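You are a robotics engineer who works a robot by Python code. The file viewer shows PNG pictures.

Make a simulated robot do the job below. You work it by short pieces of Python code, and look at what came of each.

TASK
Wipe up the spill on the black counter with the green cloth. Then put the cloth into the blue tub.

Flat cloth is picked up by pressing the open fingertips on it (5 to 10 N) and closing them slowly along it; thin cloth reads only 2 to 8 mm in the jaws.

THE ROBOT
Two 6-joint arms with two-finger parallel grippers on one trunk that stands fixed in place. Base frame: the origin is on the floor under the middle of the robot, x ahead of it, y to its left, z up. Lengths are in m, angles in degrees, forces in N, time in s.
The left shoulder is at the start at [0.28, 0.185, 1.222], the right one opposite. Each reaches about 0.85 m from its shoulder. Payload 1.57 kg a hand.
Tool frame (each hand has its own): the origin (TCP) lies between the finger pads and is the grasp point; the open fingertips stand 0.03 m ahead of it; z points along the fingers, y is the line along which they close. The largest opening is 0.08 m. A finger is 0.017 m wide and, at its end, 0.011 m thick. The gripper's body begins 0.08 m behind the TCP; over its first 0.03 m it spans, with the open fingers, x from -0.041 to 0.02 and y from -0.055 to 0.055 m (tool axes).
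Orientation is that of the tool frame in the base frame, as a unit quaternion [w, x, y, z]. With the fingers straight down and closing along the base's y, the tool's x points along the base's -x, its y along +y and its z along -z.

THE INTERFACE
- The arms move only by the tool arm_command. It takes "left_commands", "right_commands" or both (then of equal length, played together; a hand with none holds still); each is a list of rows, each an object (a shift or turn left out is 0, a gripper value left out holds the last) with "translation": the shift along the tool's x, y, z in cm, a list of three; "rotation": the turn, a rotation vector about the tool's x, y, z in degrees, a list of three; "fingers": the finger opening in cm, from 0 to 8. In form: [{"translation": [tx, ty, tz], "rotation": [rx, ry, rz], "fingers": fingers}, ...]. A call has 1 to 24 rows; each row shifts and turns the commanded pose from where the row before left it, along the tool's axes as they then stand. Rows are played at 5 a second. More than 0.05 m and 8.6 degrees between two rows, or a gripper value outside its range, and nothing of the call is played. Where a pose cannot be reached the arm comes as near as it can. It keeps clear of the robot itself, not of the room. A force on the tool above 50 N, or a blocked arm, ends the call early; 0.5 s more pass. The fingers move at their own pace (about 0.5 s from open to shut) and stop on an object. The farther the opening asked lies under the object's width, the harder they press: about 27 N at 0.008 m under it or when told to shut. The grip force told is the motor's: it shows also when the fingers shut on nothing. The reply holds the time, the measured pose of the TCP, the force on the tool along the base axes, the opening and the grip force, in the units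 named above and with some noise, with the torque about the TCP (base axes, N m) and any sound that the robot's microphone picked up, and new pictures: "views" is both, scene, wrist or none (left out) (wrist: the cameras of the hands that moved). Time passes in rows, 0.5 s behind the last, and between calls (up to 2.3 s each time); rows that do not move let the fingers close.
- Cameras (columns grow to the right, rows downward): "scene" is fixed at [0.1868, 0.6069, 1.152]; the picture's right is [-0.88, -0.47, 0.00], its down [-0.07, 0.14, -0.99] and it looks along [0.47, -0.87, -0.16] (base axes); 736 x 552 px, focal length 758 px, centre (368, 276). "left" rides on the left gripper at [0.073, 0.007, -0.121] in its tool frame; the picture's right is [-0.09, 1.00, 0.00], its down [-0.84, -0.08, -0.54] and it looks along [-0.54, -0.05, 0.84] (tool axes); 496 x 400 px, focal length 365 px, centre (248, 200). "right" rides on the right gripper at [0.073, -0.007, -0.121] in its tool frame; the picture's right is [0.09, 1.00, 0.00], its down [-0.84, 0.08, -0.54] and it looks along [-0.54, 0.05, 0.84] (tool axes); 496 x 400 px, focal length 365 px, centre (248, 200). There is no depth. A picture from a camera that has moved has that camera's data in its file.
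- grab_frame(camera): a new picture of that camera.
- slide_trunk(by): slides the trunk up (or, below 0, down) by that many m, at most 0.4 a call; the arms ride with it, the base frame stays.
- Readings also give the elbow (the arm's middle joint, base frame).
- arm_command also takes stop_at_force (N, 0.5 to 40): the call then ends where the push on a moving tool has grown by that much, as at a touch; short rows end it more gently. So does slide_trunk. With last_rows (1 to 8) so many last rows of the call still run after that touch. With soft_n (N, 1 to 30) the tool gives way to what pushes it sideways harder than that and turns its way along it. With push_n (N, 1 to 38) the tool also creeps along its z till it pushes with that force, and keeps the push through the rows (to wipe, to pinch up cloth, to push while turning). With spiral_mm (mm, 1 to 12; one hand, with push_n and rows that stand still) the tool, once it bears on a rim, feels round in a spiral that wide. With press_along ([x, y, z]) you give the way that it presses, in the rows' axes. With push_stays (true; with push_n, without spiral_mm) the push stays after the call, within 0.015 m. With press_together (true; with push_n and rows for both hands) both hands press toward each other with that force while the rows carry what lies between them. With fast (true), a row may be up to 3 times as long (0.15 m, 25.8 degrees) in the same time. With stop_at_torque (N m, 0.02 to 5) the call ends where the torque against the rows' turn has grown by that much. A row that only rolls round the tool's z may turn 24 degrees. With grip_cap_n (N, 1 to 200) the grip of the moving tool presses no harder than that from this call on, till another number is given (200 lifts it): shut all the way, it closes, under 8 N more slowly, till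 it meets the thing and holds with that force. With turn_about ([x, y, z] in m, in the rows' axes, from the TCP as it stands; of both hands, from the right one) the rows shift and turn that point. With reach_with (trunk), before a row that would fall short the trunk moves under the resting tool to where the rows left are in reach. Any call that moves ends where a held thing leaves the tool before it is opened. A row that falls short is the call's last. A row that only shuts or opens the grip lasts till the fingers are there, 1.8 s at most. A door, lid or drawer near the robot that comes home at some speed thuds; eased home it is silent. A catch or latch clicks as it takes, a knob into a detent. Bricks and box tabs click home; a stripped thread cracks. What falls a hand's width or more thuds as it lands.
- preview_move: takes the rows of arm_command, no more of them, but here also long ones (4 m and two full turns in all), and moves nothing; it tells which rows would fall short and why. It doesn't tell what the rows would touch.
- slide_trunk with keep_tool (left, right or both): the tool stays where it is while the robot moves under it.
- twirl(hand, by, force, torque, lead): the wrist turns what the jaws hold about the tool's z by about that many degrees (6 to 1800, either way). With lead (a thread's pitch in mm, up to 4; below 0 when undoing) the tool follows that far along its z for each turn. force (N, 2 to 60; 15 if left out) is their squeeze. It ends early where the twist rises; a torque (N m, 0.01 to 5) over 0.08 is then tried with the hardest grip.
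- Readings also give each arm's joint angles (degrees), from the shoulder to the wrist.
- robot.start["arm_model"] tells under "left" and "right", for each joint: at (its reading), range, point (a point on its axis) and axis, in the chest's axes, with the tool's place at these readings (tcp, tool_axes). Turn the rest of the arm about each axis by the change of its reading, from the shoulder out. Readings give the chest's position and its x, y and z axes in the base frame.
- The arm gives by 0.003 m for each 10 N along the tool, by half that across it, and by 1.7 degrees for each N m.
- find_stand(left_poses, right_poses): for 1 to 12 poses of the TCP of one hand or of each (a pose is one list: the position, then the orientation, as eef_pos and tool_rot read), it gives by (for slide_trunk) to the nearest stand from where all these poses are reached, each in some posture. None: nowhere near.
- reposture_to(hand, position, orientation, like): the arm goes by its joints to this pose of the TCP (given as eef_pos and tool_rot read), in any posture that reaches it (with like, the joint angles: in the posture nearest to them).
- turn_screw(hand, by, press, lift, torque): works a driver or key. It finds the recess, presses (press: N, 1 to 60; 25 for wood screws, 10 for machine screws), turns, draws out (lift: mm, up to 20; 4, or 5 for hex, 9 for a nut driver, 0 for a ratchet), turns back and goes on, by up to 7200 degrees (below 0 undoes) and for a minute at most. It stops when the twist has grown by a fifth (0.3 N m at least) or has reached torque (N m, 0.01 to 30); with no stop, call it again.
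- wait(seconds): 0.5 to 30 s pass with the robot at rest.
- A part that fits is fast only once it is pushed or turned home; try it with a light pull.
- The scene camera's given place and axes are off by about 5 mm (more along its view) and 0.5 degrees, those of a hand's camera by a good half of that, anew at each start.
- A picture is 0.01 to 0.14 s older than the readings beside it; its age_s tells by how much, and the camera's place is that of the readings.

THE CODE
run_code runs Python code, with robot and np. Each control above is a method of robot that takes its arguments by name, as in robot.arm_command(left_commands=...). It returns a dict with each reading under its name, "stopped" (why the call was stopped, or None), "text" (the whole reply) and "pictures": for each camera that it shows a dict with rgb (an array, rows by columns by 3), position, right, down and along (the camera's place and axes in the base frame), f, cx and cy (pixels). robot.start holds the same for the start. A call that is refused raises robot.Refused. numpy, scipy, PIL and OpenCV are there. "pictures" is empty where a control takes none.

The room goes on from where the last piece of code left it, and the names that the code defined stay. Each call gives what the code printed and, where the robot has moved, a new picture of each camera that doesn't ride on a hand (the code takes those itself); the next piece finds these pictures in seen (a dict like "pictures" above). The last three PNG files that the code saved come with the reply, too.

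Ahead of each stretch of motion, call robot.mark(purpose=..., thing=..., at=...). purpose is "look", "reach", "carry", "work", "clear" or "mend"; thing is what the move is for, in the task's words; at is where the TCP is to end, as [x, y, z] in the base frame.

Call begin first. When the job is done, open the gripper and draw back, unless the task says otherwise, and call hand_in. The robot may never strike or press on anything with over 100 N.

Request:
begin()

```text
The code runs in /workdir/runs/start0.
t: 0.0
left_eef_pos: [0.6063, 0.0636, 1.2094]
left_tool_rot: [0.0, 0.0, 1.0, 0.0]
left_wrist_force: [-0.5, -0.6, 0.1]
left_torque: [0.03, 0.04, 0.01]
left_width: 0.0799
left_finger_force: 0.1
left_joint angles: [-20.4, 7.0, 0.0, 111.9, 0.0, 61.1, 20.4]
left_elbow: [0.3488, 0.1596, 1.544]
right_eef_pos: [0.3827, -0.337, 1.1643]
right_tool_rot: [0.0, 0.0, 1.0, -0.001]
right_wrist_force: [0.3, 0.1, -0.1]
right_torque: [0.06, -0.02, -0.02]
right_width: 0.08
right_finger_force: 0.1
right_joint angles: [56.3, -17.7, 0.0, 146.7, 0.0, 51.1, -56.3]
right_elbow: [0.2415, -0.1323, 1.548]
trunk travel left (down, up): [-0.817, 0.173]
chest position: [0.281, -0.0006, 1.2228]
chest axes: [[1.0, -0.0002, -0.0001], [0.0002, 1.0, 0.0], [0.0001, 0.0, 1.0]]
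at 0 s; pictures: scene
```

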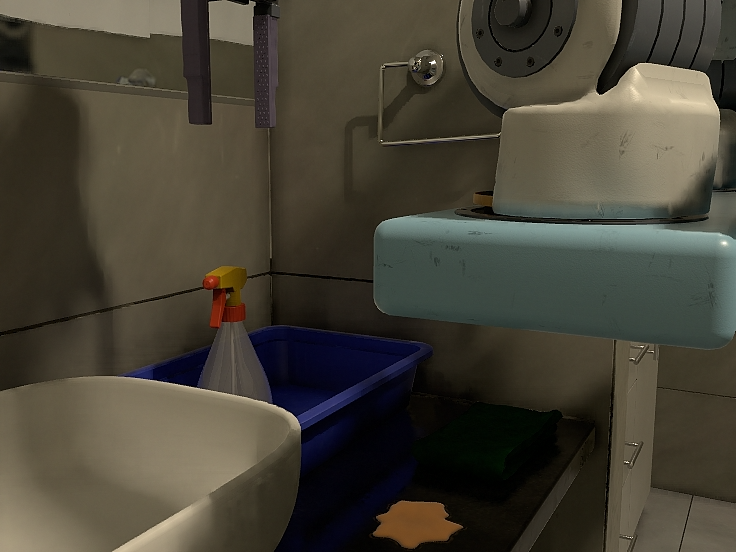

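```python
from PIL import Image
import json
print(robot.start.keys())
print(robot.start['arm_model'])
def save(p,name,s=2,g=1.0):
    im=p['rgb']
    if g!=1: im=(255*(im/255.)**g).astype(np.uint8)
    I=Image.fromarray(im); I=I.resize((I.width*s,I.height*s),Image.LANCZOS); I.save(name)
P0={}
for c in ['left','right','scene']:
    r=robot.grab_frame(camera=c)
    p=r['pictures'][c];P0[c]=p
    print(c,{k:v for k,v in p.items() if k!='rgb'})
    save(p,c+'.png',2,0.6)
```

```text
dict_keys(['stopped', 'text', 't', 'left_eef_pos', 'left_tool_rot', 'left_wrist_force', 'left_torque', 'left_width', 'left_finger_force', 'left_joint angles', 'left_elbow', 'right_eef_pos', 'right_tool_rot', 'right_wrist_force', 'right_torque', 'right_width', 'right_finger_force', 'right_joint angles', 'right_elbow', 'trunk travel left (down, up)', 'chest position', 'chest axes', 'pictures', 'arm_model'])
{'left': {'at': [-20.41, 7.02, 0.0, 111.9, 0.0, 61.07, 20.39], 'range': [[-112.0, 112.0], [-18.0, 155.0], [0.0, 0.0], [2.0, 147.0], [-164.0, 164.0], [-115.0, 115.0], [-172.0, 172.0]], 'point': [[-0.0001, 0.185, -0.0999], [-0.0001, 0.185, 0.0001], [0.0112, 0.1808, 0.098], [0.0705, 0.1587, 0.3219], [0.1631, 0.1243, 0.3079], [0.3257, 0.0638, 0.2121], [0.3257, 0.0638, 0.1421]], 'axis': [[-0.0001, 0.0, 1.0], [0.3487, 0.9372, 0.0], [0.0, 0.0, 0.0], [0.3487, 0.9372, 0.0], [-0.8204, 0.3053, 0.4835], [0.3487, 0.9372, 0.0], [-0.0002, 0.0001, 1.0]], 'slides': [False, False, False, False, False, False, False], 'tcp': [0.3257, 0.0638, -0.0129], 'tool_axes': [[-1.0, 0.0003, -0.0002], [0.0003, 1.0, -0.0001], [0.0002, -0.0001, -1.0]]}, 'right': {'at': [56.3, -17.75, 0.0, 146.68, 0.0, 51.08, -56.29], 'range': [[-112.0, 112.0], [-18.0, 155.0], [0.0, 0.0], [2.0, 147.0], [-164.0, 164.0], [-115.0, 115.0], [-172.0,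 172.0]], 'point': [[-0.0001, -0.185, -0.0999], [-0.0001, -0.185, 0.0001], [-0.0168, -0.16, 0.094], [-0.0369, -0.1298, 0.3239], [0.0157, -0.2087, 0.2929], [0.1012, -0.3369, 0.1684], [0.1012, -0.3369, 0.0984]], 'axis': [[0.0001, 0.0, -1.0], [0.8319, 0.5549, 0.0], [0.0, 0.0, 0.0], [0.8319, 0.5549, 0.0], [0.4317, -0.6471, -0.6284], [0.8319, 0.5549, 0.0], [-0.0001, 0.0001, -1.0]], 'slides': [False, False, False, False, False, False, False], 'tcp': [0.1012, -0.3369, -0.0566], 'tool_axes': [[-1.0, 0.0001, 0.0001], [0.0001, 1.0, 0.0001], [-0.0001, 0.0001, -1.0]]}}
left {'position': array([0.5315, 0.0693, 1.3292]), 'right': array([ 9.420e-02,  9.955e-01, -8.000e-04]), 'down': array([ 0.8364, -0.0787,  0.5425]), 'along': array([ 0.54  , -0.0518, -0.8401]), 'f': 365.4, 'cx': 248.0, 'cy': 200.0, 'age_s': 0.037}
right {'position': array([ 0.3072, -0.3422,  1.2867]), 'right': array([-9.140e-02,  9.958e-01, -3.000e-04]), 'down': array([0.8371, 0.0771, 0.5416]), 'along': array([ 0.5393,  0.0493, -0.8407]), 'f': 365.4, 'cx': 248.0, 'cy': 200.0, 'age_s': 0.055}
scene {'position': array([0.1868, 0.6069, 1.152 ]), 'right': array([-0.881 , -0.4732,  0.    ]), 'down': array([-0.074 ,  0.1377, -0.9877]), 'along': array([ 0.4674, -0.8701, -0.1563]), 'f': 758.3, 'cx': 368.0, 'cy': 276.0, 'age_s': 0.068}
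at 0 s; pictures: left.png, right.png, scene.png
```

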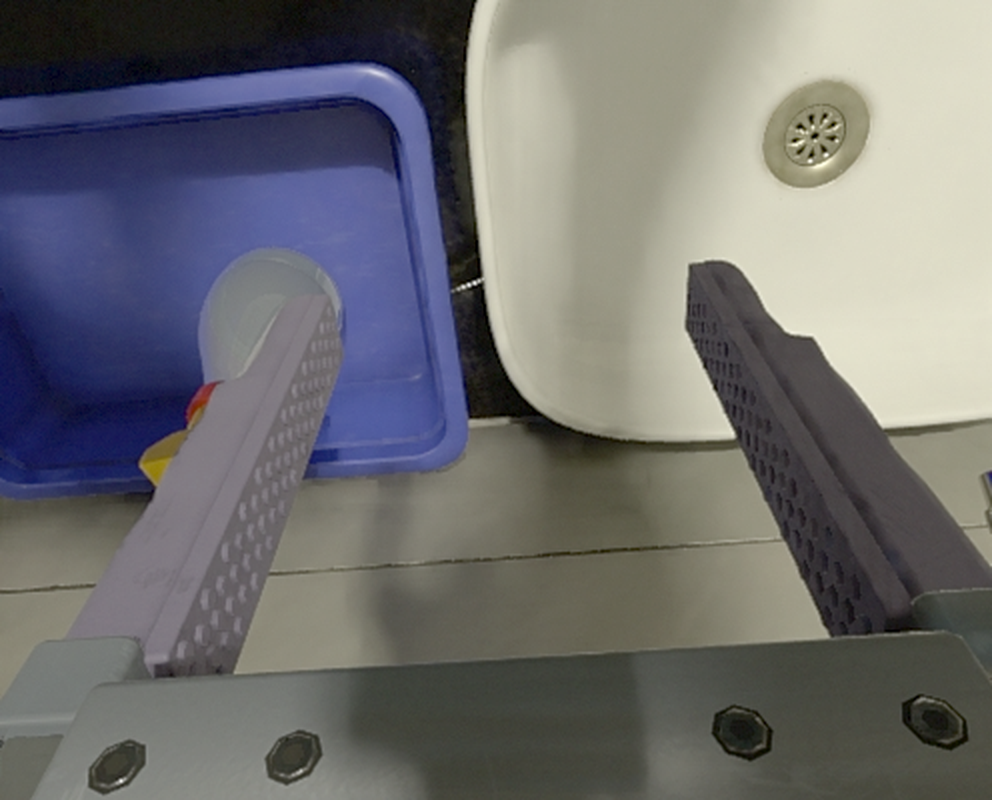

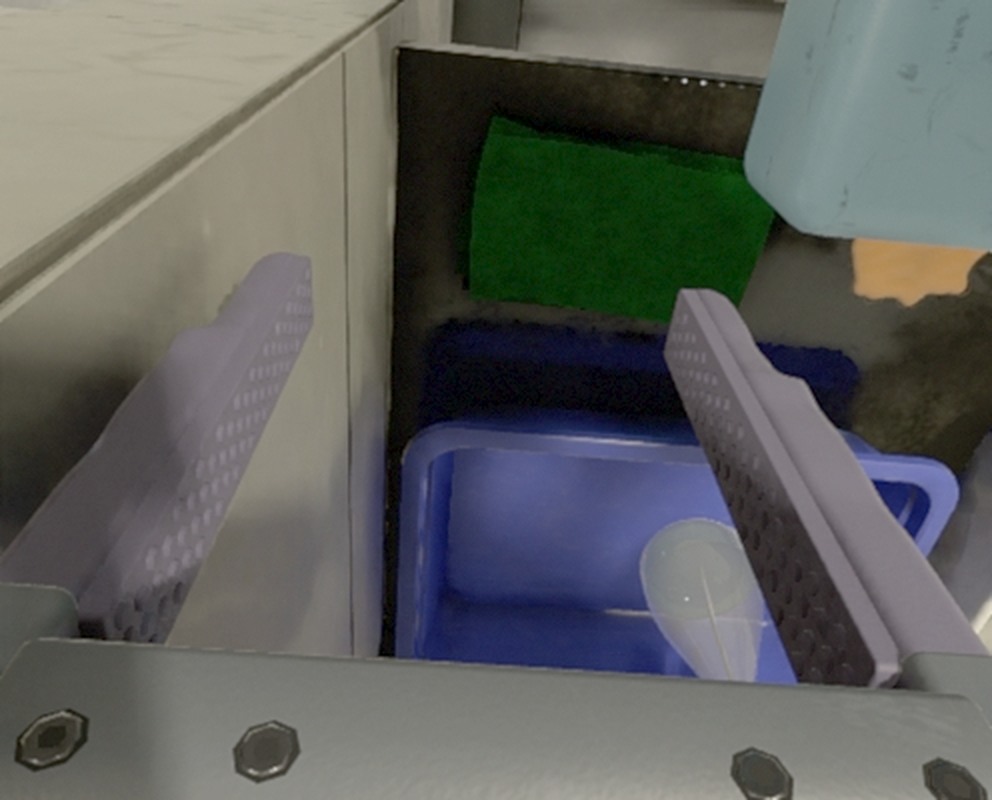

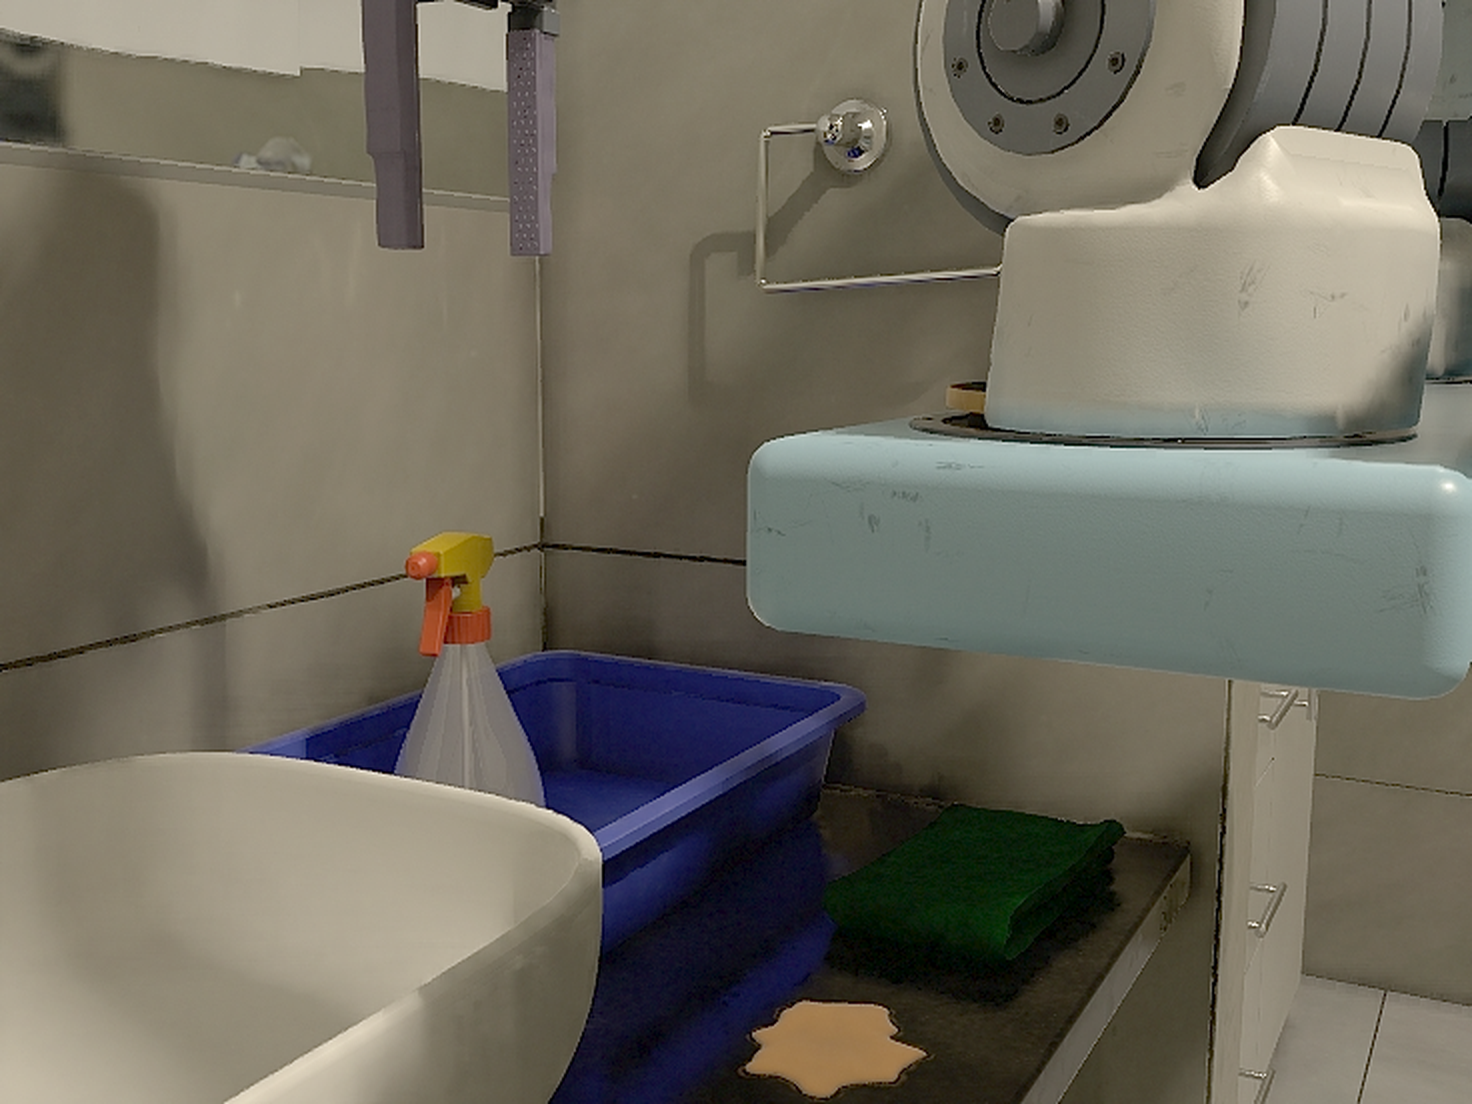

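```python
def ray(p,u,v,s=2):
    u=(u+0.5)/s-0.5; v=(v+0.5)/s-0.5
    d=p['along']+p['right']*(u-p['cx'])/p['f']+p['down']*(v-p['cy'])/p['f']
    return np.array(p['position']),d/np.linalg.norm(d)
def tri(*rs):
    A=np.zeros((3,3));b=np.zeros(3)
    for o,d in rs:
        M=np.eye(3)-np.outer(d,d);A+=M;b+=M@o
    x=np.linalg.solve(A,b)
    return x.round(4),[round(float(np.linalg.norm(np.cross(x-o,d))),4) for o,d in rs]
def onz(p,u,v,z,s=2):
    o,d=ray(p,u,v,s);return (o+d*(z-o[2])/d[2]).round(4)
def proj(p,X,s=2):
    d=np.array(X)-p['position'];z=d@p['along']
    return np.array([(p['cx']+p['f']*(d@p['right'])/z+.5)*s-.5,(p['cy']+p['f']*(d@p['down'])/z+.5)*s-.5])
S,R,L=P0['scene'],P0['right'],P0['left']
print('counter corner',tri(ray(S,1190,845),ray(R,399,46)))
print('cloth tip',tri(ray(S,1120,822),ray(R,495,117)))
print('cloth far',tri(ray(S,950,806),ray(R,470,295)))
print('spill tip',tri(ray(S,742,1070),ray(R,910,304)))
print('tub corner',tri(ray(S,860,695),ray(R,412,432)))
def crop(p,box,name,s=5,g=0.5):
    im=(255*(p['rgb']/255.)**g).astype(np.uint8)
    I=Image.fromarray(im).crop(box);I.resize((I.width*s,I.height*s),Image.BICUBIC).save(name)
crop(S,(350,370,620,552),'a.png')
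crop(R,(180,0,496,220),'b.png',4)
```

```text
counter corner (array([ 0.3756, -0.3951,  0.799 ]), [0.0041, 0.0041])
cloth tip (array([ 0.4067, -0.3337,  0.8279]), [0.0057, 0.0057])
cloth far (array([ 0.5265, -0.3405,  0.8175]), [0.0036, 0.0036])
spill tip (array([ 0.5151, -0.0098,  0.7832]), [0.0001, 0.0001])
tub corner (array([ 0.6073, -0.3728,  0.8769]), [0.0052, 0.0052])
at 0 s; pictures: a.png, b.png
```

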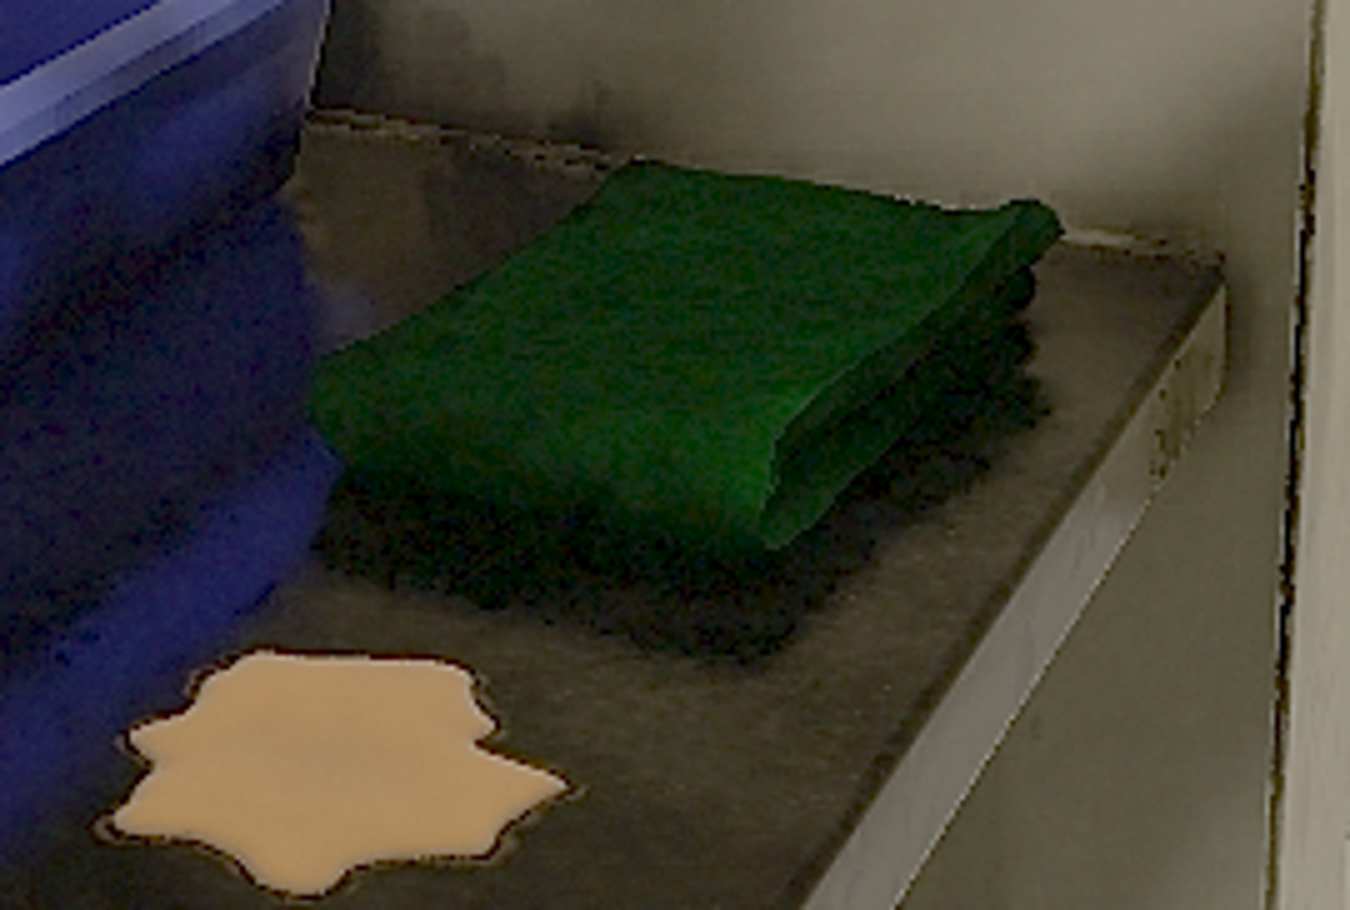

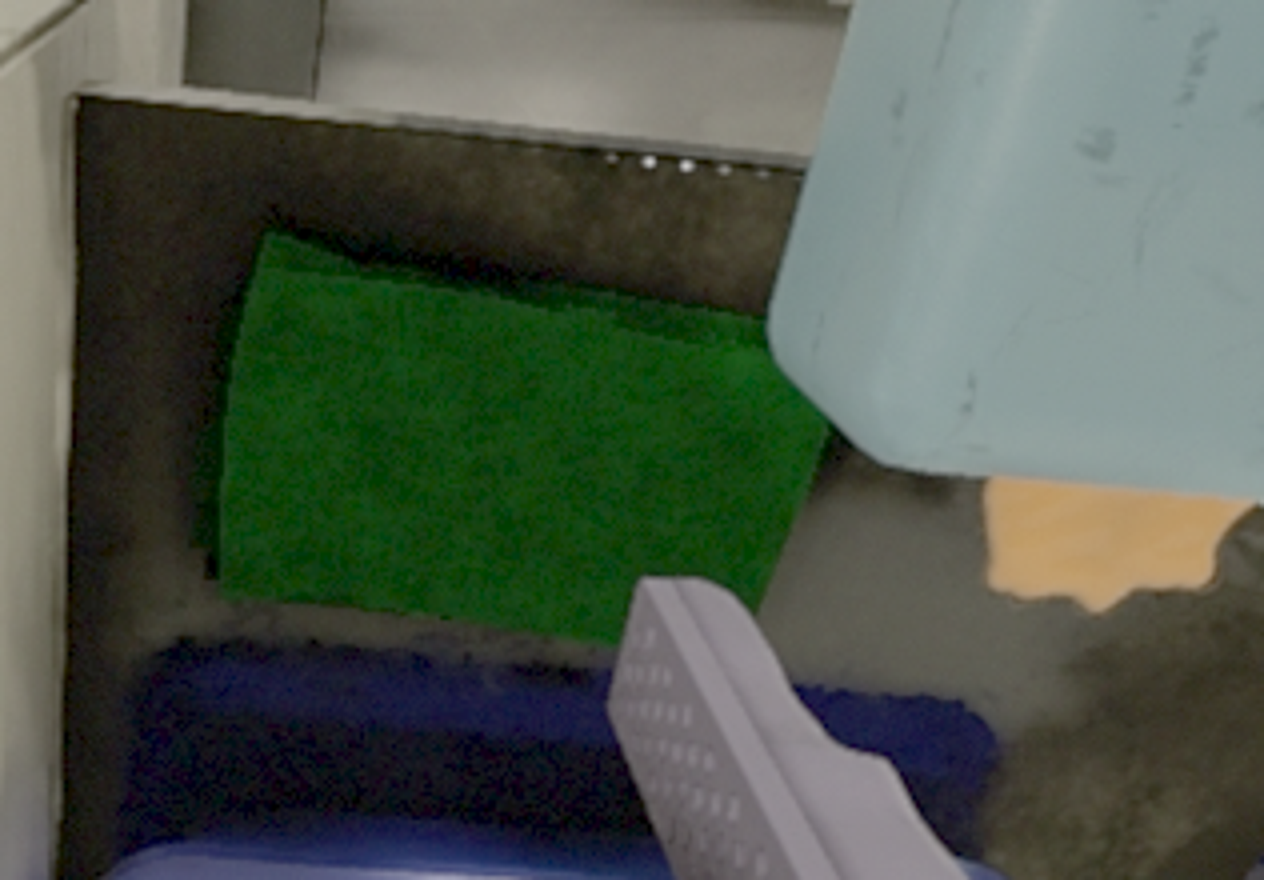

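```python
import cv2
def top(p,z,xr=(0.3,0.95),yr=(-0.45,0.25),ppm=1200,g=0.6,grid=True):
    xs=np.arange(xr[1],xr[0],-1/ppm);ys=np.arange(yr[1],yr[0],-1/ppm)
    X,Y=np.meshgrid(xs,ys,indexing='ij')
    D=np.stack([X,Y,np.full_like(X,z)],-1)-p['position']
    zz=D@p['along'];u=p['cx']+p['f']*(D@p['right'])/zz;v=p['cy']+p['f']*(D@p['down'])/zz
    u[zz<=0]=-1
    im=cv2.remap((255*(p['rgb']/255.)**g).astype(np.uint8),u.astype(np.float32),v.astype(np.float32),cv2.INTER_LINEAR)
    if grid:
      for x in np.arange(np.ceil(xr[0]*20)/20,xr[1],0.05):
        r=int((xr[1]-x)*ppm);im[r-1:r,::4]=255;cv2.putText(im,'%.2f'%x,(2,r-2),0,0.4,(255,255,0))
      for y in np.arange(np.ceil(yr[0]*20)/20,yr[1],0.05):
        c=int((yr[1]-y)*ppm);im[::4,c-1:c]=255;cv2.putText(im,'%.2f'%y,(c+2,12),0,0.4,(255,255,0))
    return im
Image.fromarray(np.hstack([top(S,0.795),top(R,0.795)])).save('a.png')
Image.fromarray(np.hstack([top(S,0.89),top(R,0.89)])).save('b.png')
Image.fromarray(np.hstack([top(L,0.795),top(L,0.89)])).save('c.png')
print('bottle top',tri(ray(S,455,535),ray(L,165,450)))
print('wall ring',ray(S,762,288))
for uv in [(762,288),(766,130),(850,135),(1000,270)]:
    o,d=ray(S,*uv)
    for y in(-0.4,-0.35): print(uv,y,(o+d*(y-o[1])/d[1]).round(3))
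```

```text
bottle top (array([ 0.7585, -0.1224,  1.0166]), [0.0127, 0.0127])
wall ring (array([0.1868, 0.6069, 1.152 ]), array([ 0.45851422, -0.88854804,  0.01571887]))
(762, 288) -0.4 [ 0.706 -0.4    1.17 ]
(762, 288) -0.35 [ 0.681 -0.35   1.169]
(766, 130) -0.4 [ 0.703 -0.4    1.282]
(766, 130) -0.35 [ 0.678 -0.35   1.276]
(850, 135) -0.4 [ 0.637 -0.4    1.275]
(850, 135) -0.35 [ 0.615 -0.35   1.269]
(1000, 270) -0.4 [ 0.525 -0.4    1.18 ]
(1000, 270) -0.35 [ 0.508 -0.35   1.179]
at 0 s; pictures: a.png, b.png, c.png
```

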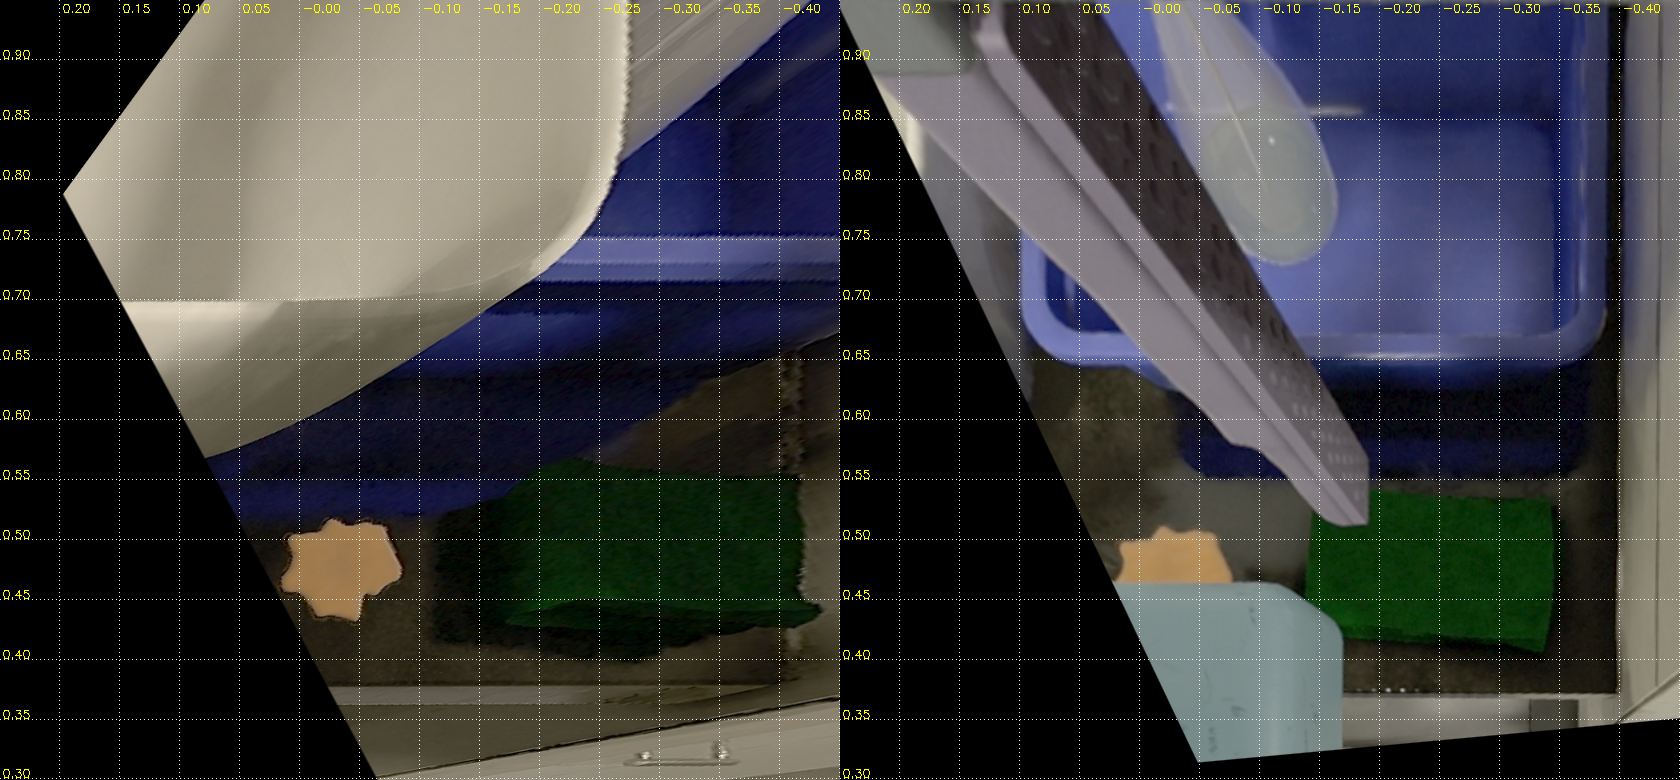

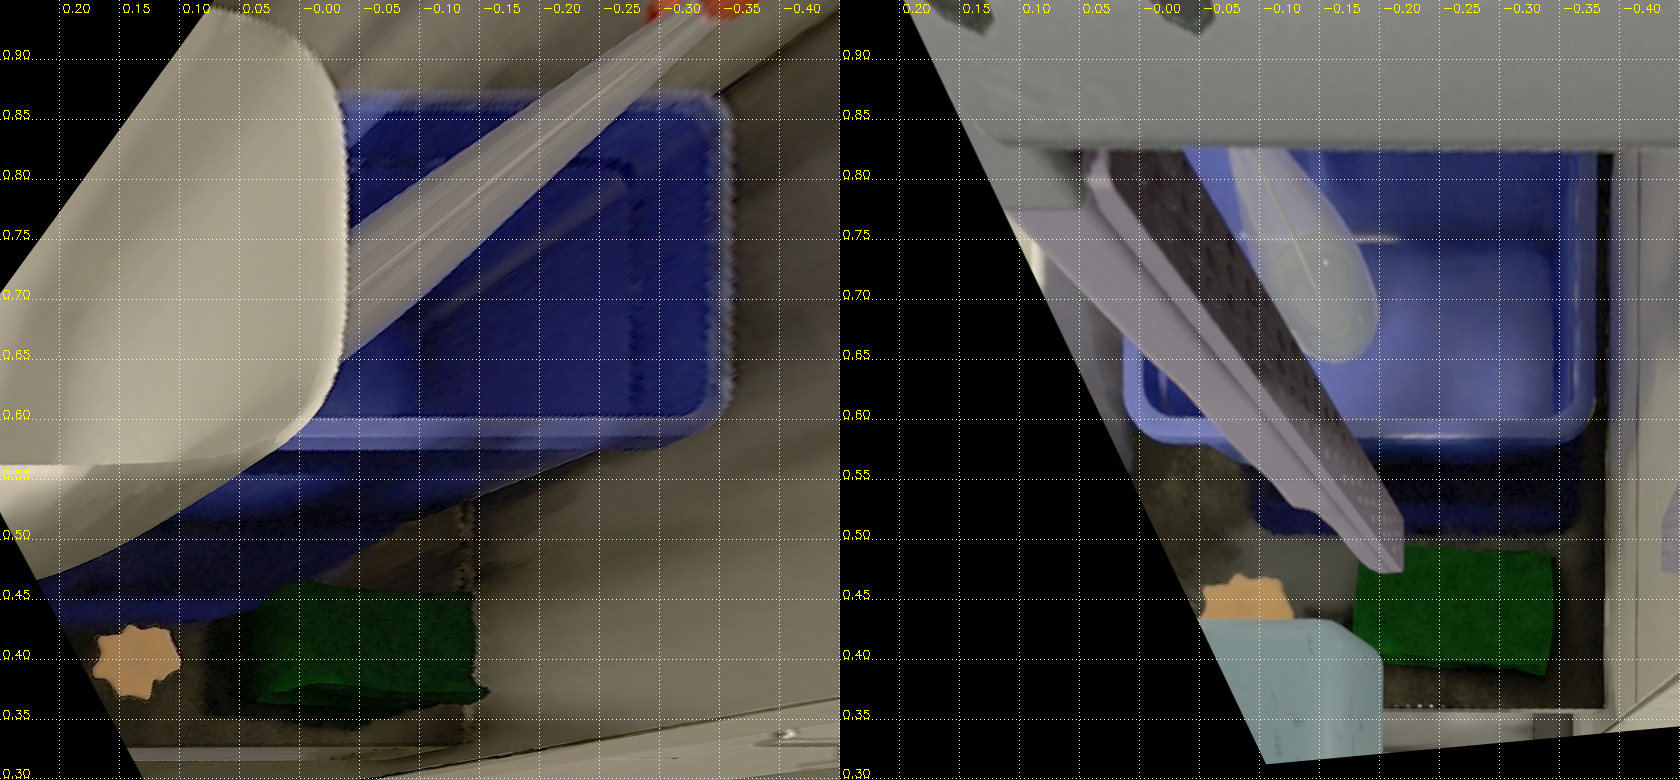

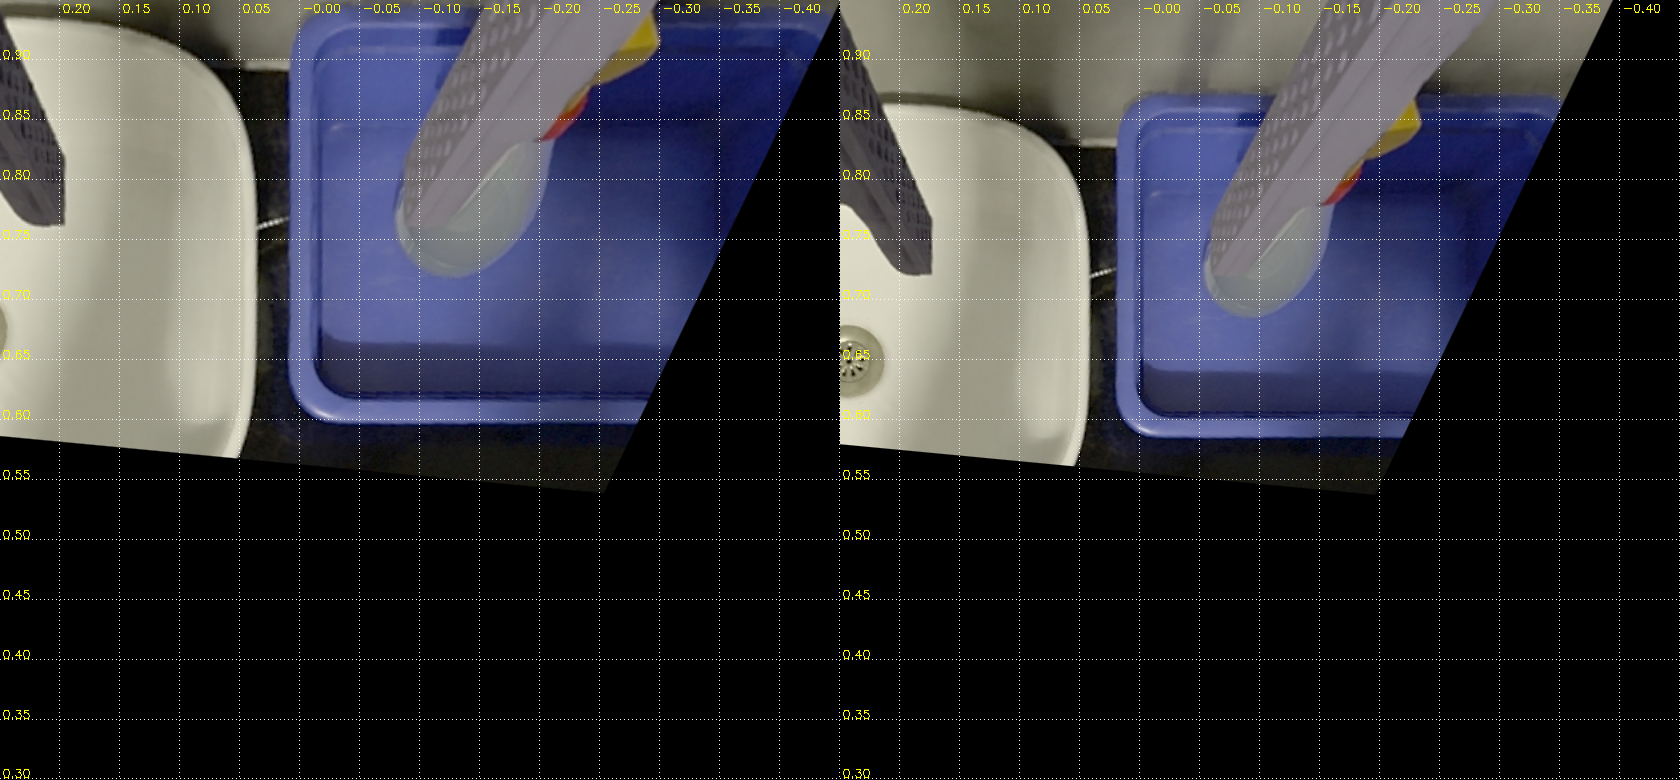

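```python
from scipy.spatial.transform import Rotation as Ro
Q=[0,0,1,0]
poses=[[0.47,-0.24,0.83],[0.47,-0.24,0.90],[0.47,-0.185,0.92],[0.44,-0.11,0.83],[0.44,0.03,0.83],[0.5,0.03,0.83],[0.70,-0.25,1.05],[0.72,-0.25,0.88]]
r=robot.find_stand(right_poses=[p+Q for p in poses]);print(r)
last=robot.start
def Rm(q): return Ro.from_quat([q[1],q[2],q[3],q[0]])
RD=Rm(Q)
def rows_for(pts,start=None,fingers=None):
    p=np.array(last['right_eef_pos'] if start is None else start);rows=[]
    for i,q in enumerate(pts):
        d=RD.inv().apply(np.array(q)-p)*100;p=np.array(q)
        row={'translation':[float(x) for x in d]}
        if fingers is not None: row['fingers']=float(fingers if np.isscalar(fingers) else fingers[i])
        rows.append(row)
    return rows
def bez(ctrl,n,ease=True):
    ctrl=np.array(ctrl,float)
    def f(t):
        c=ctrl.copy()
        while len(c)>1:c=c[:-1]*(1-t)+c[1:]*t
        return c[0]
    ts=np.linspace(0,1,400);P=np.array([f(t) for t in ts]);s=np.r_[0,np.cumsum(np.linalg.norm(np.diff(P,axis=0),axis=1))]
    u=np.arange(1,n+1)/n
    if ease:u=0.3*u+0.7*(u*u*(3-2*u))
    return np.array([[np.interp(x*s[-1],s,P[:,k]) for k in range(3)] for x in u])
path=bez([last['right_eef_pos'],[0.50,-0.25,1.16],[0.57,-0.21,1.08],[0.525,-0.24,0.94]],14)
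print(path.round(3), np.linalg.norm(path+[0,0,0.225]-[0.281,-0.185,1.2228],axis=1).round(3))
print(robot.preview_move(right_commands=rows_for(path))['text'])
```

```text
{'stopped': None, 'text': 'by: None', 'by': None, 'pictures': {}}
[[ 0.392 -0.33   1.164]
 [ 0.406 -0.32   1.162]
 [ 0.424 -0.307  1.159]
 [ 0.445 -0.292  1.153]
 [ 0.469 -0.275  1.143]
 [ 0.492 -0.259  1.127]
 [ 0.513 -0.246  1.105]
 [ 0.529 -0.236  1.077]
 [ 0.537 -0.231  1.046]
 [ 0.539 -0.23   1.016]
 [ 0.537 -0.232  0.989]
 [ 0.532 -0.235  0.967]
 [ 0.528 -0.238  0.95 ]
 [ 0.525 -0.24   0.94 ]] [0.247 0.247 0.248 0.25  0.254 0.259 0.263 0.265 0.264 0.262 0.26  0.258
 0.257 0.257]
every row is in reach
at 0 s; pictures: scene
```

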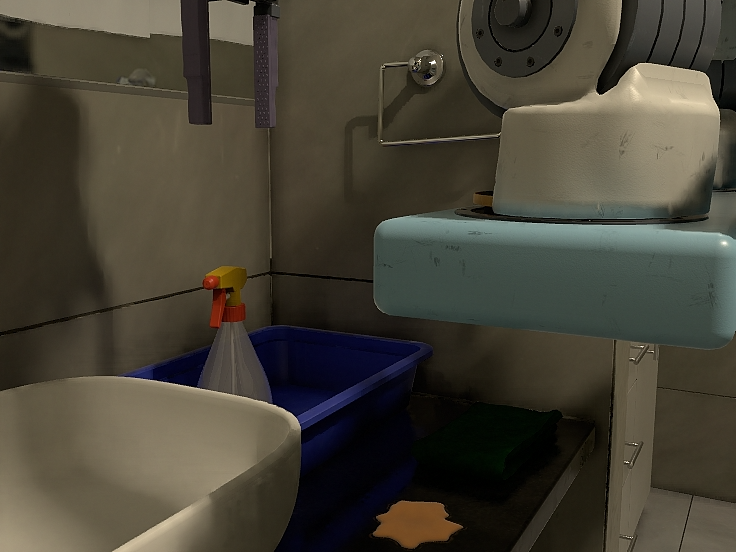

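```python
poses=[[0.47,-0.24,0.83],[0.47,-0.24,0.86],[0.47,-0.24,0.90],[0.47,-0.185,0.86],[0.47,-0.185,0.89],[0.47,-0.185,0.92],[0.5,-0.185,0.92],[0.44,-0.11,0.83],[0.45,-0.11,0.83],[0.47,-0.11,0.83],[0.44,-0.05,0.83],[0.44,0.03,0.83],[0.5,0.03,0.83],[0.47,-0.03,0.95],[0.70,-0.25,1.05],[0.72,-0.25,0.88]]
for p in poses:
    print(p,robot.find_stand(right_poses=[p+Q])['text'],'| left',robot.find_stand(left_poses=[p+Q])['text'])
```

```text
[0.47, -0.24, 0.83] by: 0.0 | left by: 0.0
[0.47, -0.24, 0.86] by: 0.1 | left by: 0.0
[0.47, -0.24, 0.9] by: 0.1 | left by: 0.0
[0.47, -0.185, 0.86] by: 0.1 | left by: 0.0
[0.47, -0.185, 0.89] by: 0.1 | left by: 0.0
[0.47, -0.185, 0.92] by: 0.1 | left by: 0.0
[0.5, -0.185, 0.92] by: 0.1 | left by: 0.0
[0.44, -0.11, 0.83] by: None | left by: 0.0
[0.45, -0.11, 0.83] by: 0.0 | left by: 0.0
[0.47, -0.11, 0.83] by: 0.0 | left by: 0.0
[0.44, -0.05, 0.83] by: -0.3 | left by: 0.0
[0.44, 0.03, 0.83] by: 0.1 | left by: 0.0
[0.5, 0.03, 0.83] by: -0.1 | left by: 0.0
[0.47, -0.03, 0.95] by: 0.0 | left by: 0.0
[0.7, -0.25, 1.05] by: 0.0 | left by: None
[0.72, -0.25, 0.88] by: 0.0 | left by: None
at 0 s; pictures: scene
```

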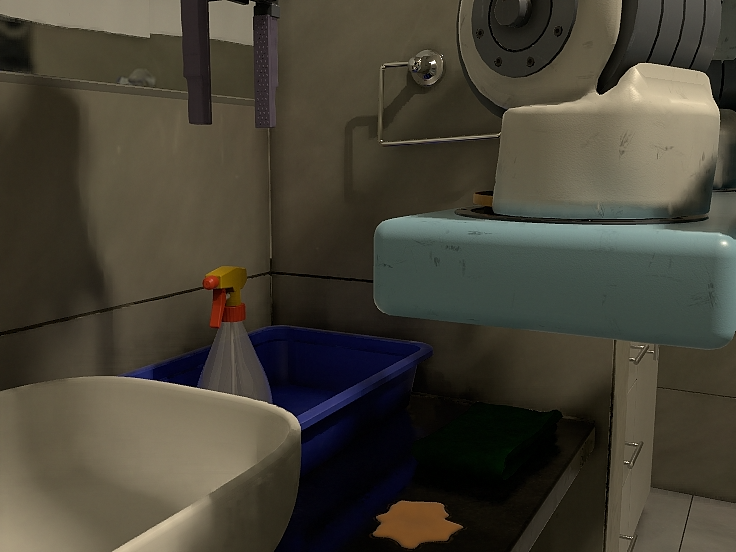

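```python
def rows_for(pts,rots=None,start=None,R0=None,fingers=None):
    p=np.array(last['left_eef_pos'] if start is None else start);rows=[]
    Rc=Rm(last['left_tool_rot']) if R0 is None else R0
    for i,q in enumerate(pts):
        d=Rc.inv().apply(np.array(q)-p)*100;p=np.array(q)
        row={'translation':[float(x) for x in d]}
        if rots is not None:
            row['rotation']=[float(x) for x in (Rc.inv()*rots[i]).as_rotvec(degrees=True)];Rc=rots[i]
        if fingers is not None: row['fingers']=float(fingers if np.isscalar(fingers) else fingers[i])
        rows.append(row)
    return rows
path=bez([last['left_eef_pos'],[0.55,-0.06,1.10],[0.49,-0.21,1.0],[0.477,-0.238,0.92]],14)
print(path.round(3),np.linalg.norm(np.diff(path,axis=0),axis=1).max())
print(robot.preview_move(left_commands=rows_for(path))['text'])
def lean(deg,dirn=(0.69,-0.72)):
    a=np.cross([0,0,-1],[dirn[0],dirn[1],0]);a=a/np.linalg.norm(a)
    return Ro.from_rotvec(a*deg,degrees=True)*RD
print(lean(15).apply([0,0,1]))
pts=list(path[1::3])+[[0.472,-0.243,0.835],[0.472,-0.243,0.87],[0.47,-0.12,0.84],[0.47,0.04,0.835],[0.445,0.04,0.835],[0.445,-0.1,0.835],[0.5,-0.1,0.835],[0.5,0.02,0.835],[0.5,-0.08,1.0],[0.55,-0.2,1.1],[0.72,-0.255,1.08],[0.73,-0.26,0.89]]
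rots=[RD]*(len(pts)-2)+[lean(15)]*2
print(robot.preview_move(left_commands=rows_for(pts,rots))['text'])
```

```text
[[ 0.602  0.054  1.201]
 [ 0.595  0.038  1.187]
 [ 0.585  0.017  1.169]
 [ 0.575 -0.008  1.149]
 [ 0.562 -0.036  1.126]
 [ 0.549 -0.066  1.101]
 [ 0.536 -0.097  1.076]
 [ 0.523 -0.128  1.05 ]
 [ 0.511 -0.157  1.024]
 [ 0.5   -0.183  0.998]
 [ 0.491 -0.205  0.974]
 [ 0.484 -0.222  0.951]
 [ 0.479 -0.233  0.933]
 [ 0.477 -0.238  0.92 ]] 0.04227982849614378
every row is in reach
[ 0.17907829 -0.1868643  -0.96592583]
every row is in reach
at 0 s; pictures: scene
```

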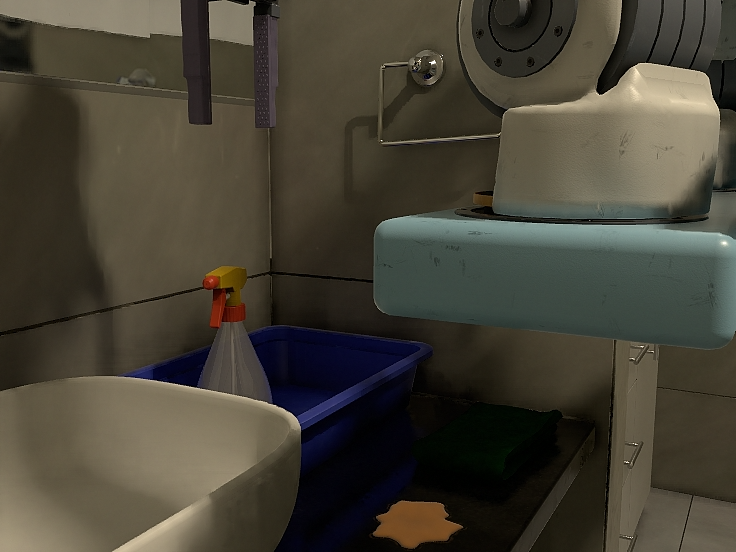

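```python
def show(r):
    global last
    last=r
    print({k:r[k] for k in ['stopped','t','left_eef_pos','left_tool_rot','left_wrist_force','left_torque','left_width','left_finger_force','chest position']})
    ex=[l for l in r['text'].split('\n') if not l.startswith(('left_','right_','t:','chest','trunk'))]
    if ex: print(ex)
robot.mark(purpose='reach',thing='green cloth',at=[0.477,-0.238,0.92])
r=robot.arm_command(left_commands=rows_for(path),views='both');show(r)
L1=r['pictures']['left'];S1=r['pictures']['scene']
save(L1,'a.png',2,0.6)
Image.fromarray(np.hstack([top(p,0.82,(0.33,0.63),(-0.42,-0.05),1500) for p in (L1,R,S)])).save('b.png')
```

```text
{'stopped': None, 't': 3.4, 'left_eef_pos': [0.4773, -0.2389, 0.9184], 'left_tool_rot': [0.0, 0.0, 1.0, 0.001], 'left_wrist_force': [-0.6, 0.2, 0.1], 'left_torque': [0.02, 0.0, -0.01], 'left_width': 0.0799, 'left_finger_force': 0.1, 'chest position': [0.281, -0.0006, 1.2228]}
["left joints allow a turn about the tool's z of: [230.0, -100.0]"]
at 3 s; pictures: scene, a.png, b.png
```

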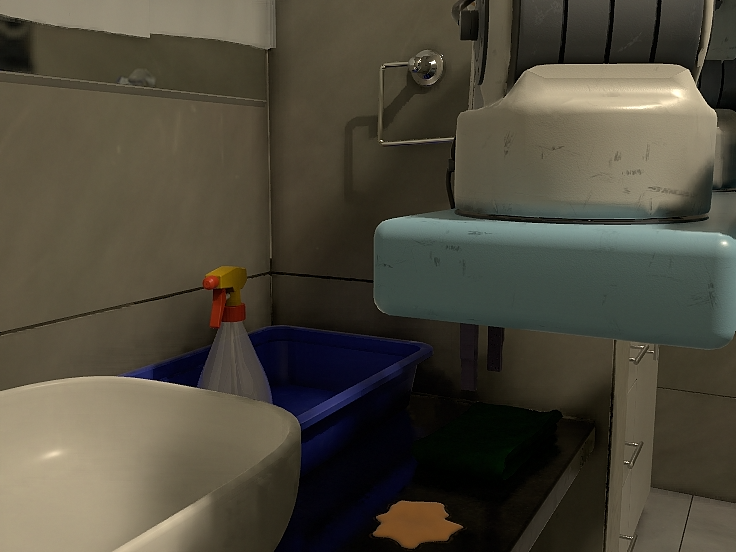

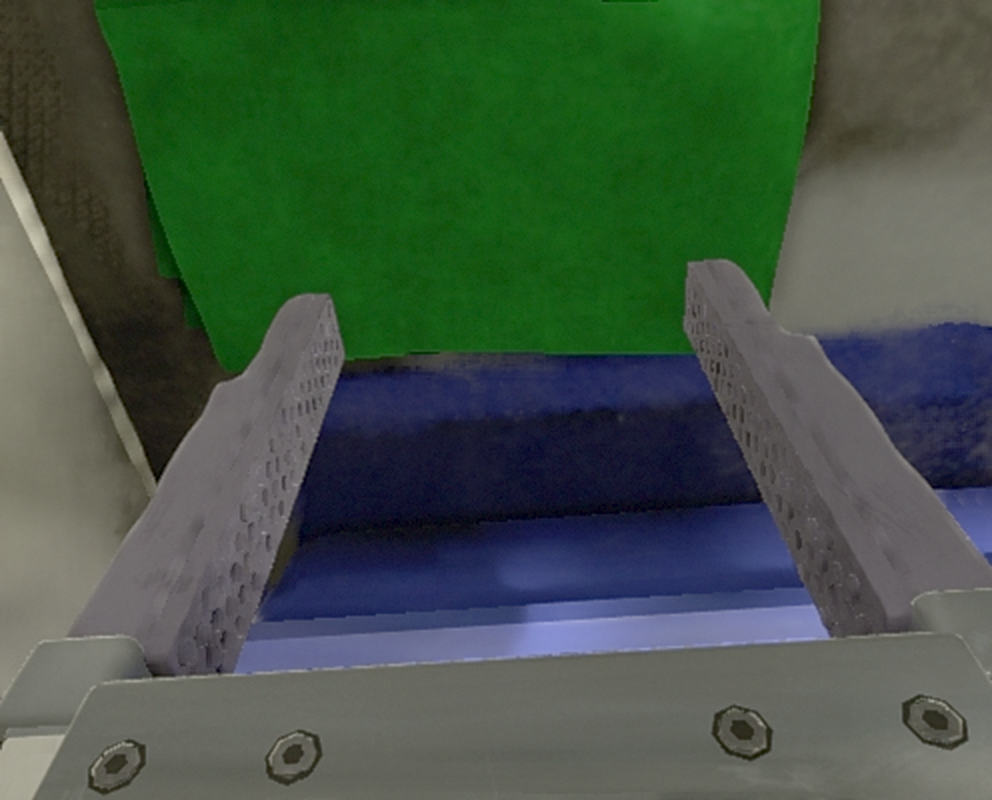

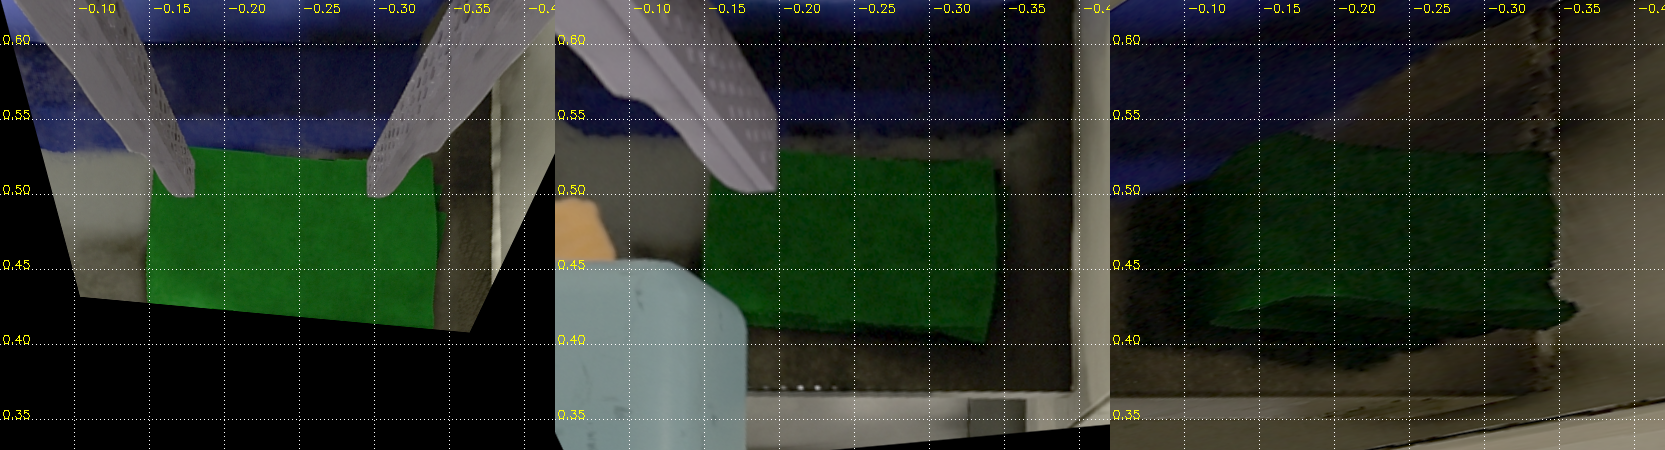

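```python
robot.mark(purpose='reach',thing='green cloth',at=[0.472,-0.245,0.835])
pts=[[0.475,-0.242,0.898],[0.473,-0.244,0.878],[0.472,-0.245,0.86]]+[[0.472,-0.245,z] for z in np.arange(0.855,0.819,-0.005)]
r=robot.arm_command(left_commands=rows_for(pts),stop_at_force=5,views='both');show(r)
save(r['pictures']['left'],'a.png',2,0.6);crop(r['pictures']['scene'],(350,320,620,552),'b.png',4)
```

```text
{'stopped': "stopped in row 9 (left hand): the force on the tool changed by as much as was asked; the commanded pose now lies on the row's line, as far along as the tool got", 't': 7.3, 'left_eef_pos': [0.4715, -0.2436, 0.847], 'left_tool_rot': [0.0, 0.0, 1.0, 0.0], 'left_wrist_force': [-0.1, 1.3, 4.3], 'left_torque': [0.04, 0.02, 0.02], 'left_width': 0.0796, 'left_finger_force': 0.0, 'chest position': [0.2809, -0.0005, 1.2228]}
["left joints allow a turn about the tool's z of: [240.0, -100.0]", "stopped in row 9 (left hand): the force on the tool changed by as much as was asked; the commanded pose now lies on the row's line, as far along as the tool got"]
at 7 s; pictures: scene, a.png, b.png
```

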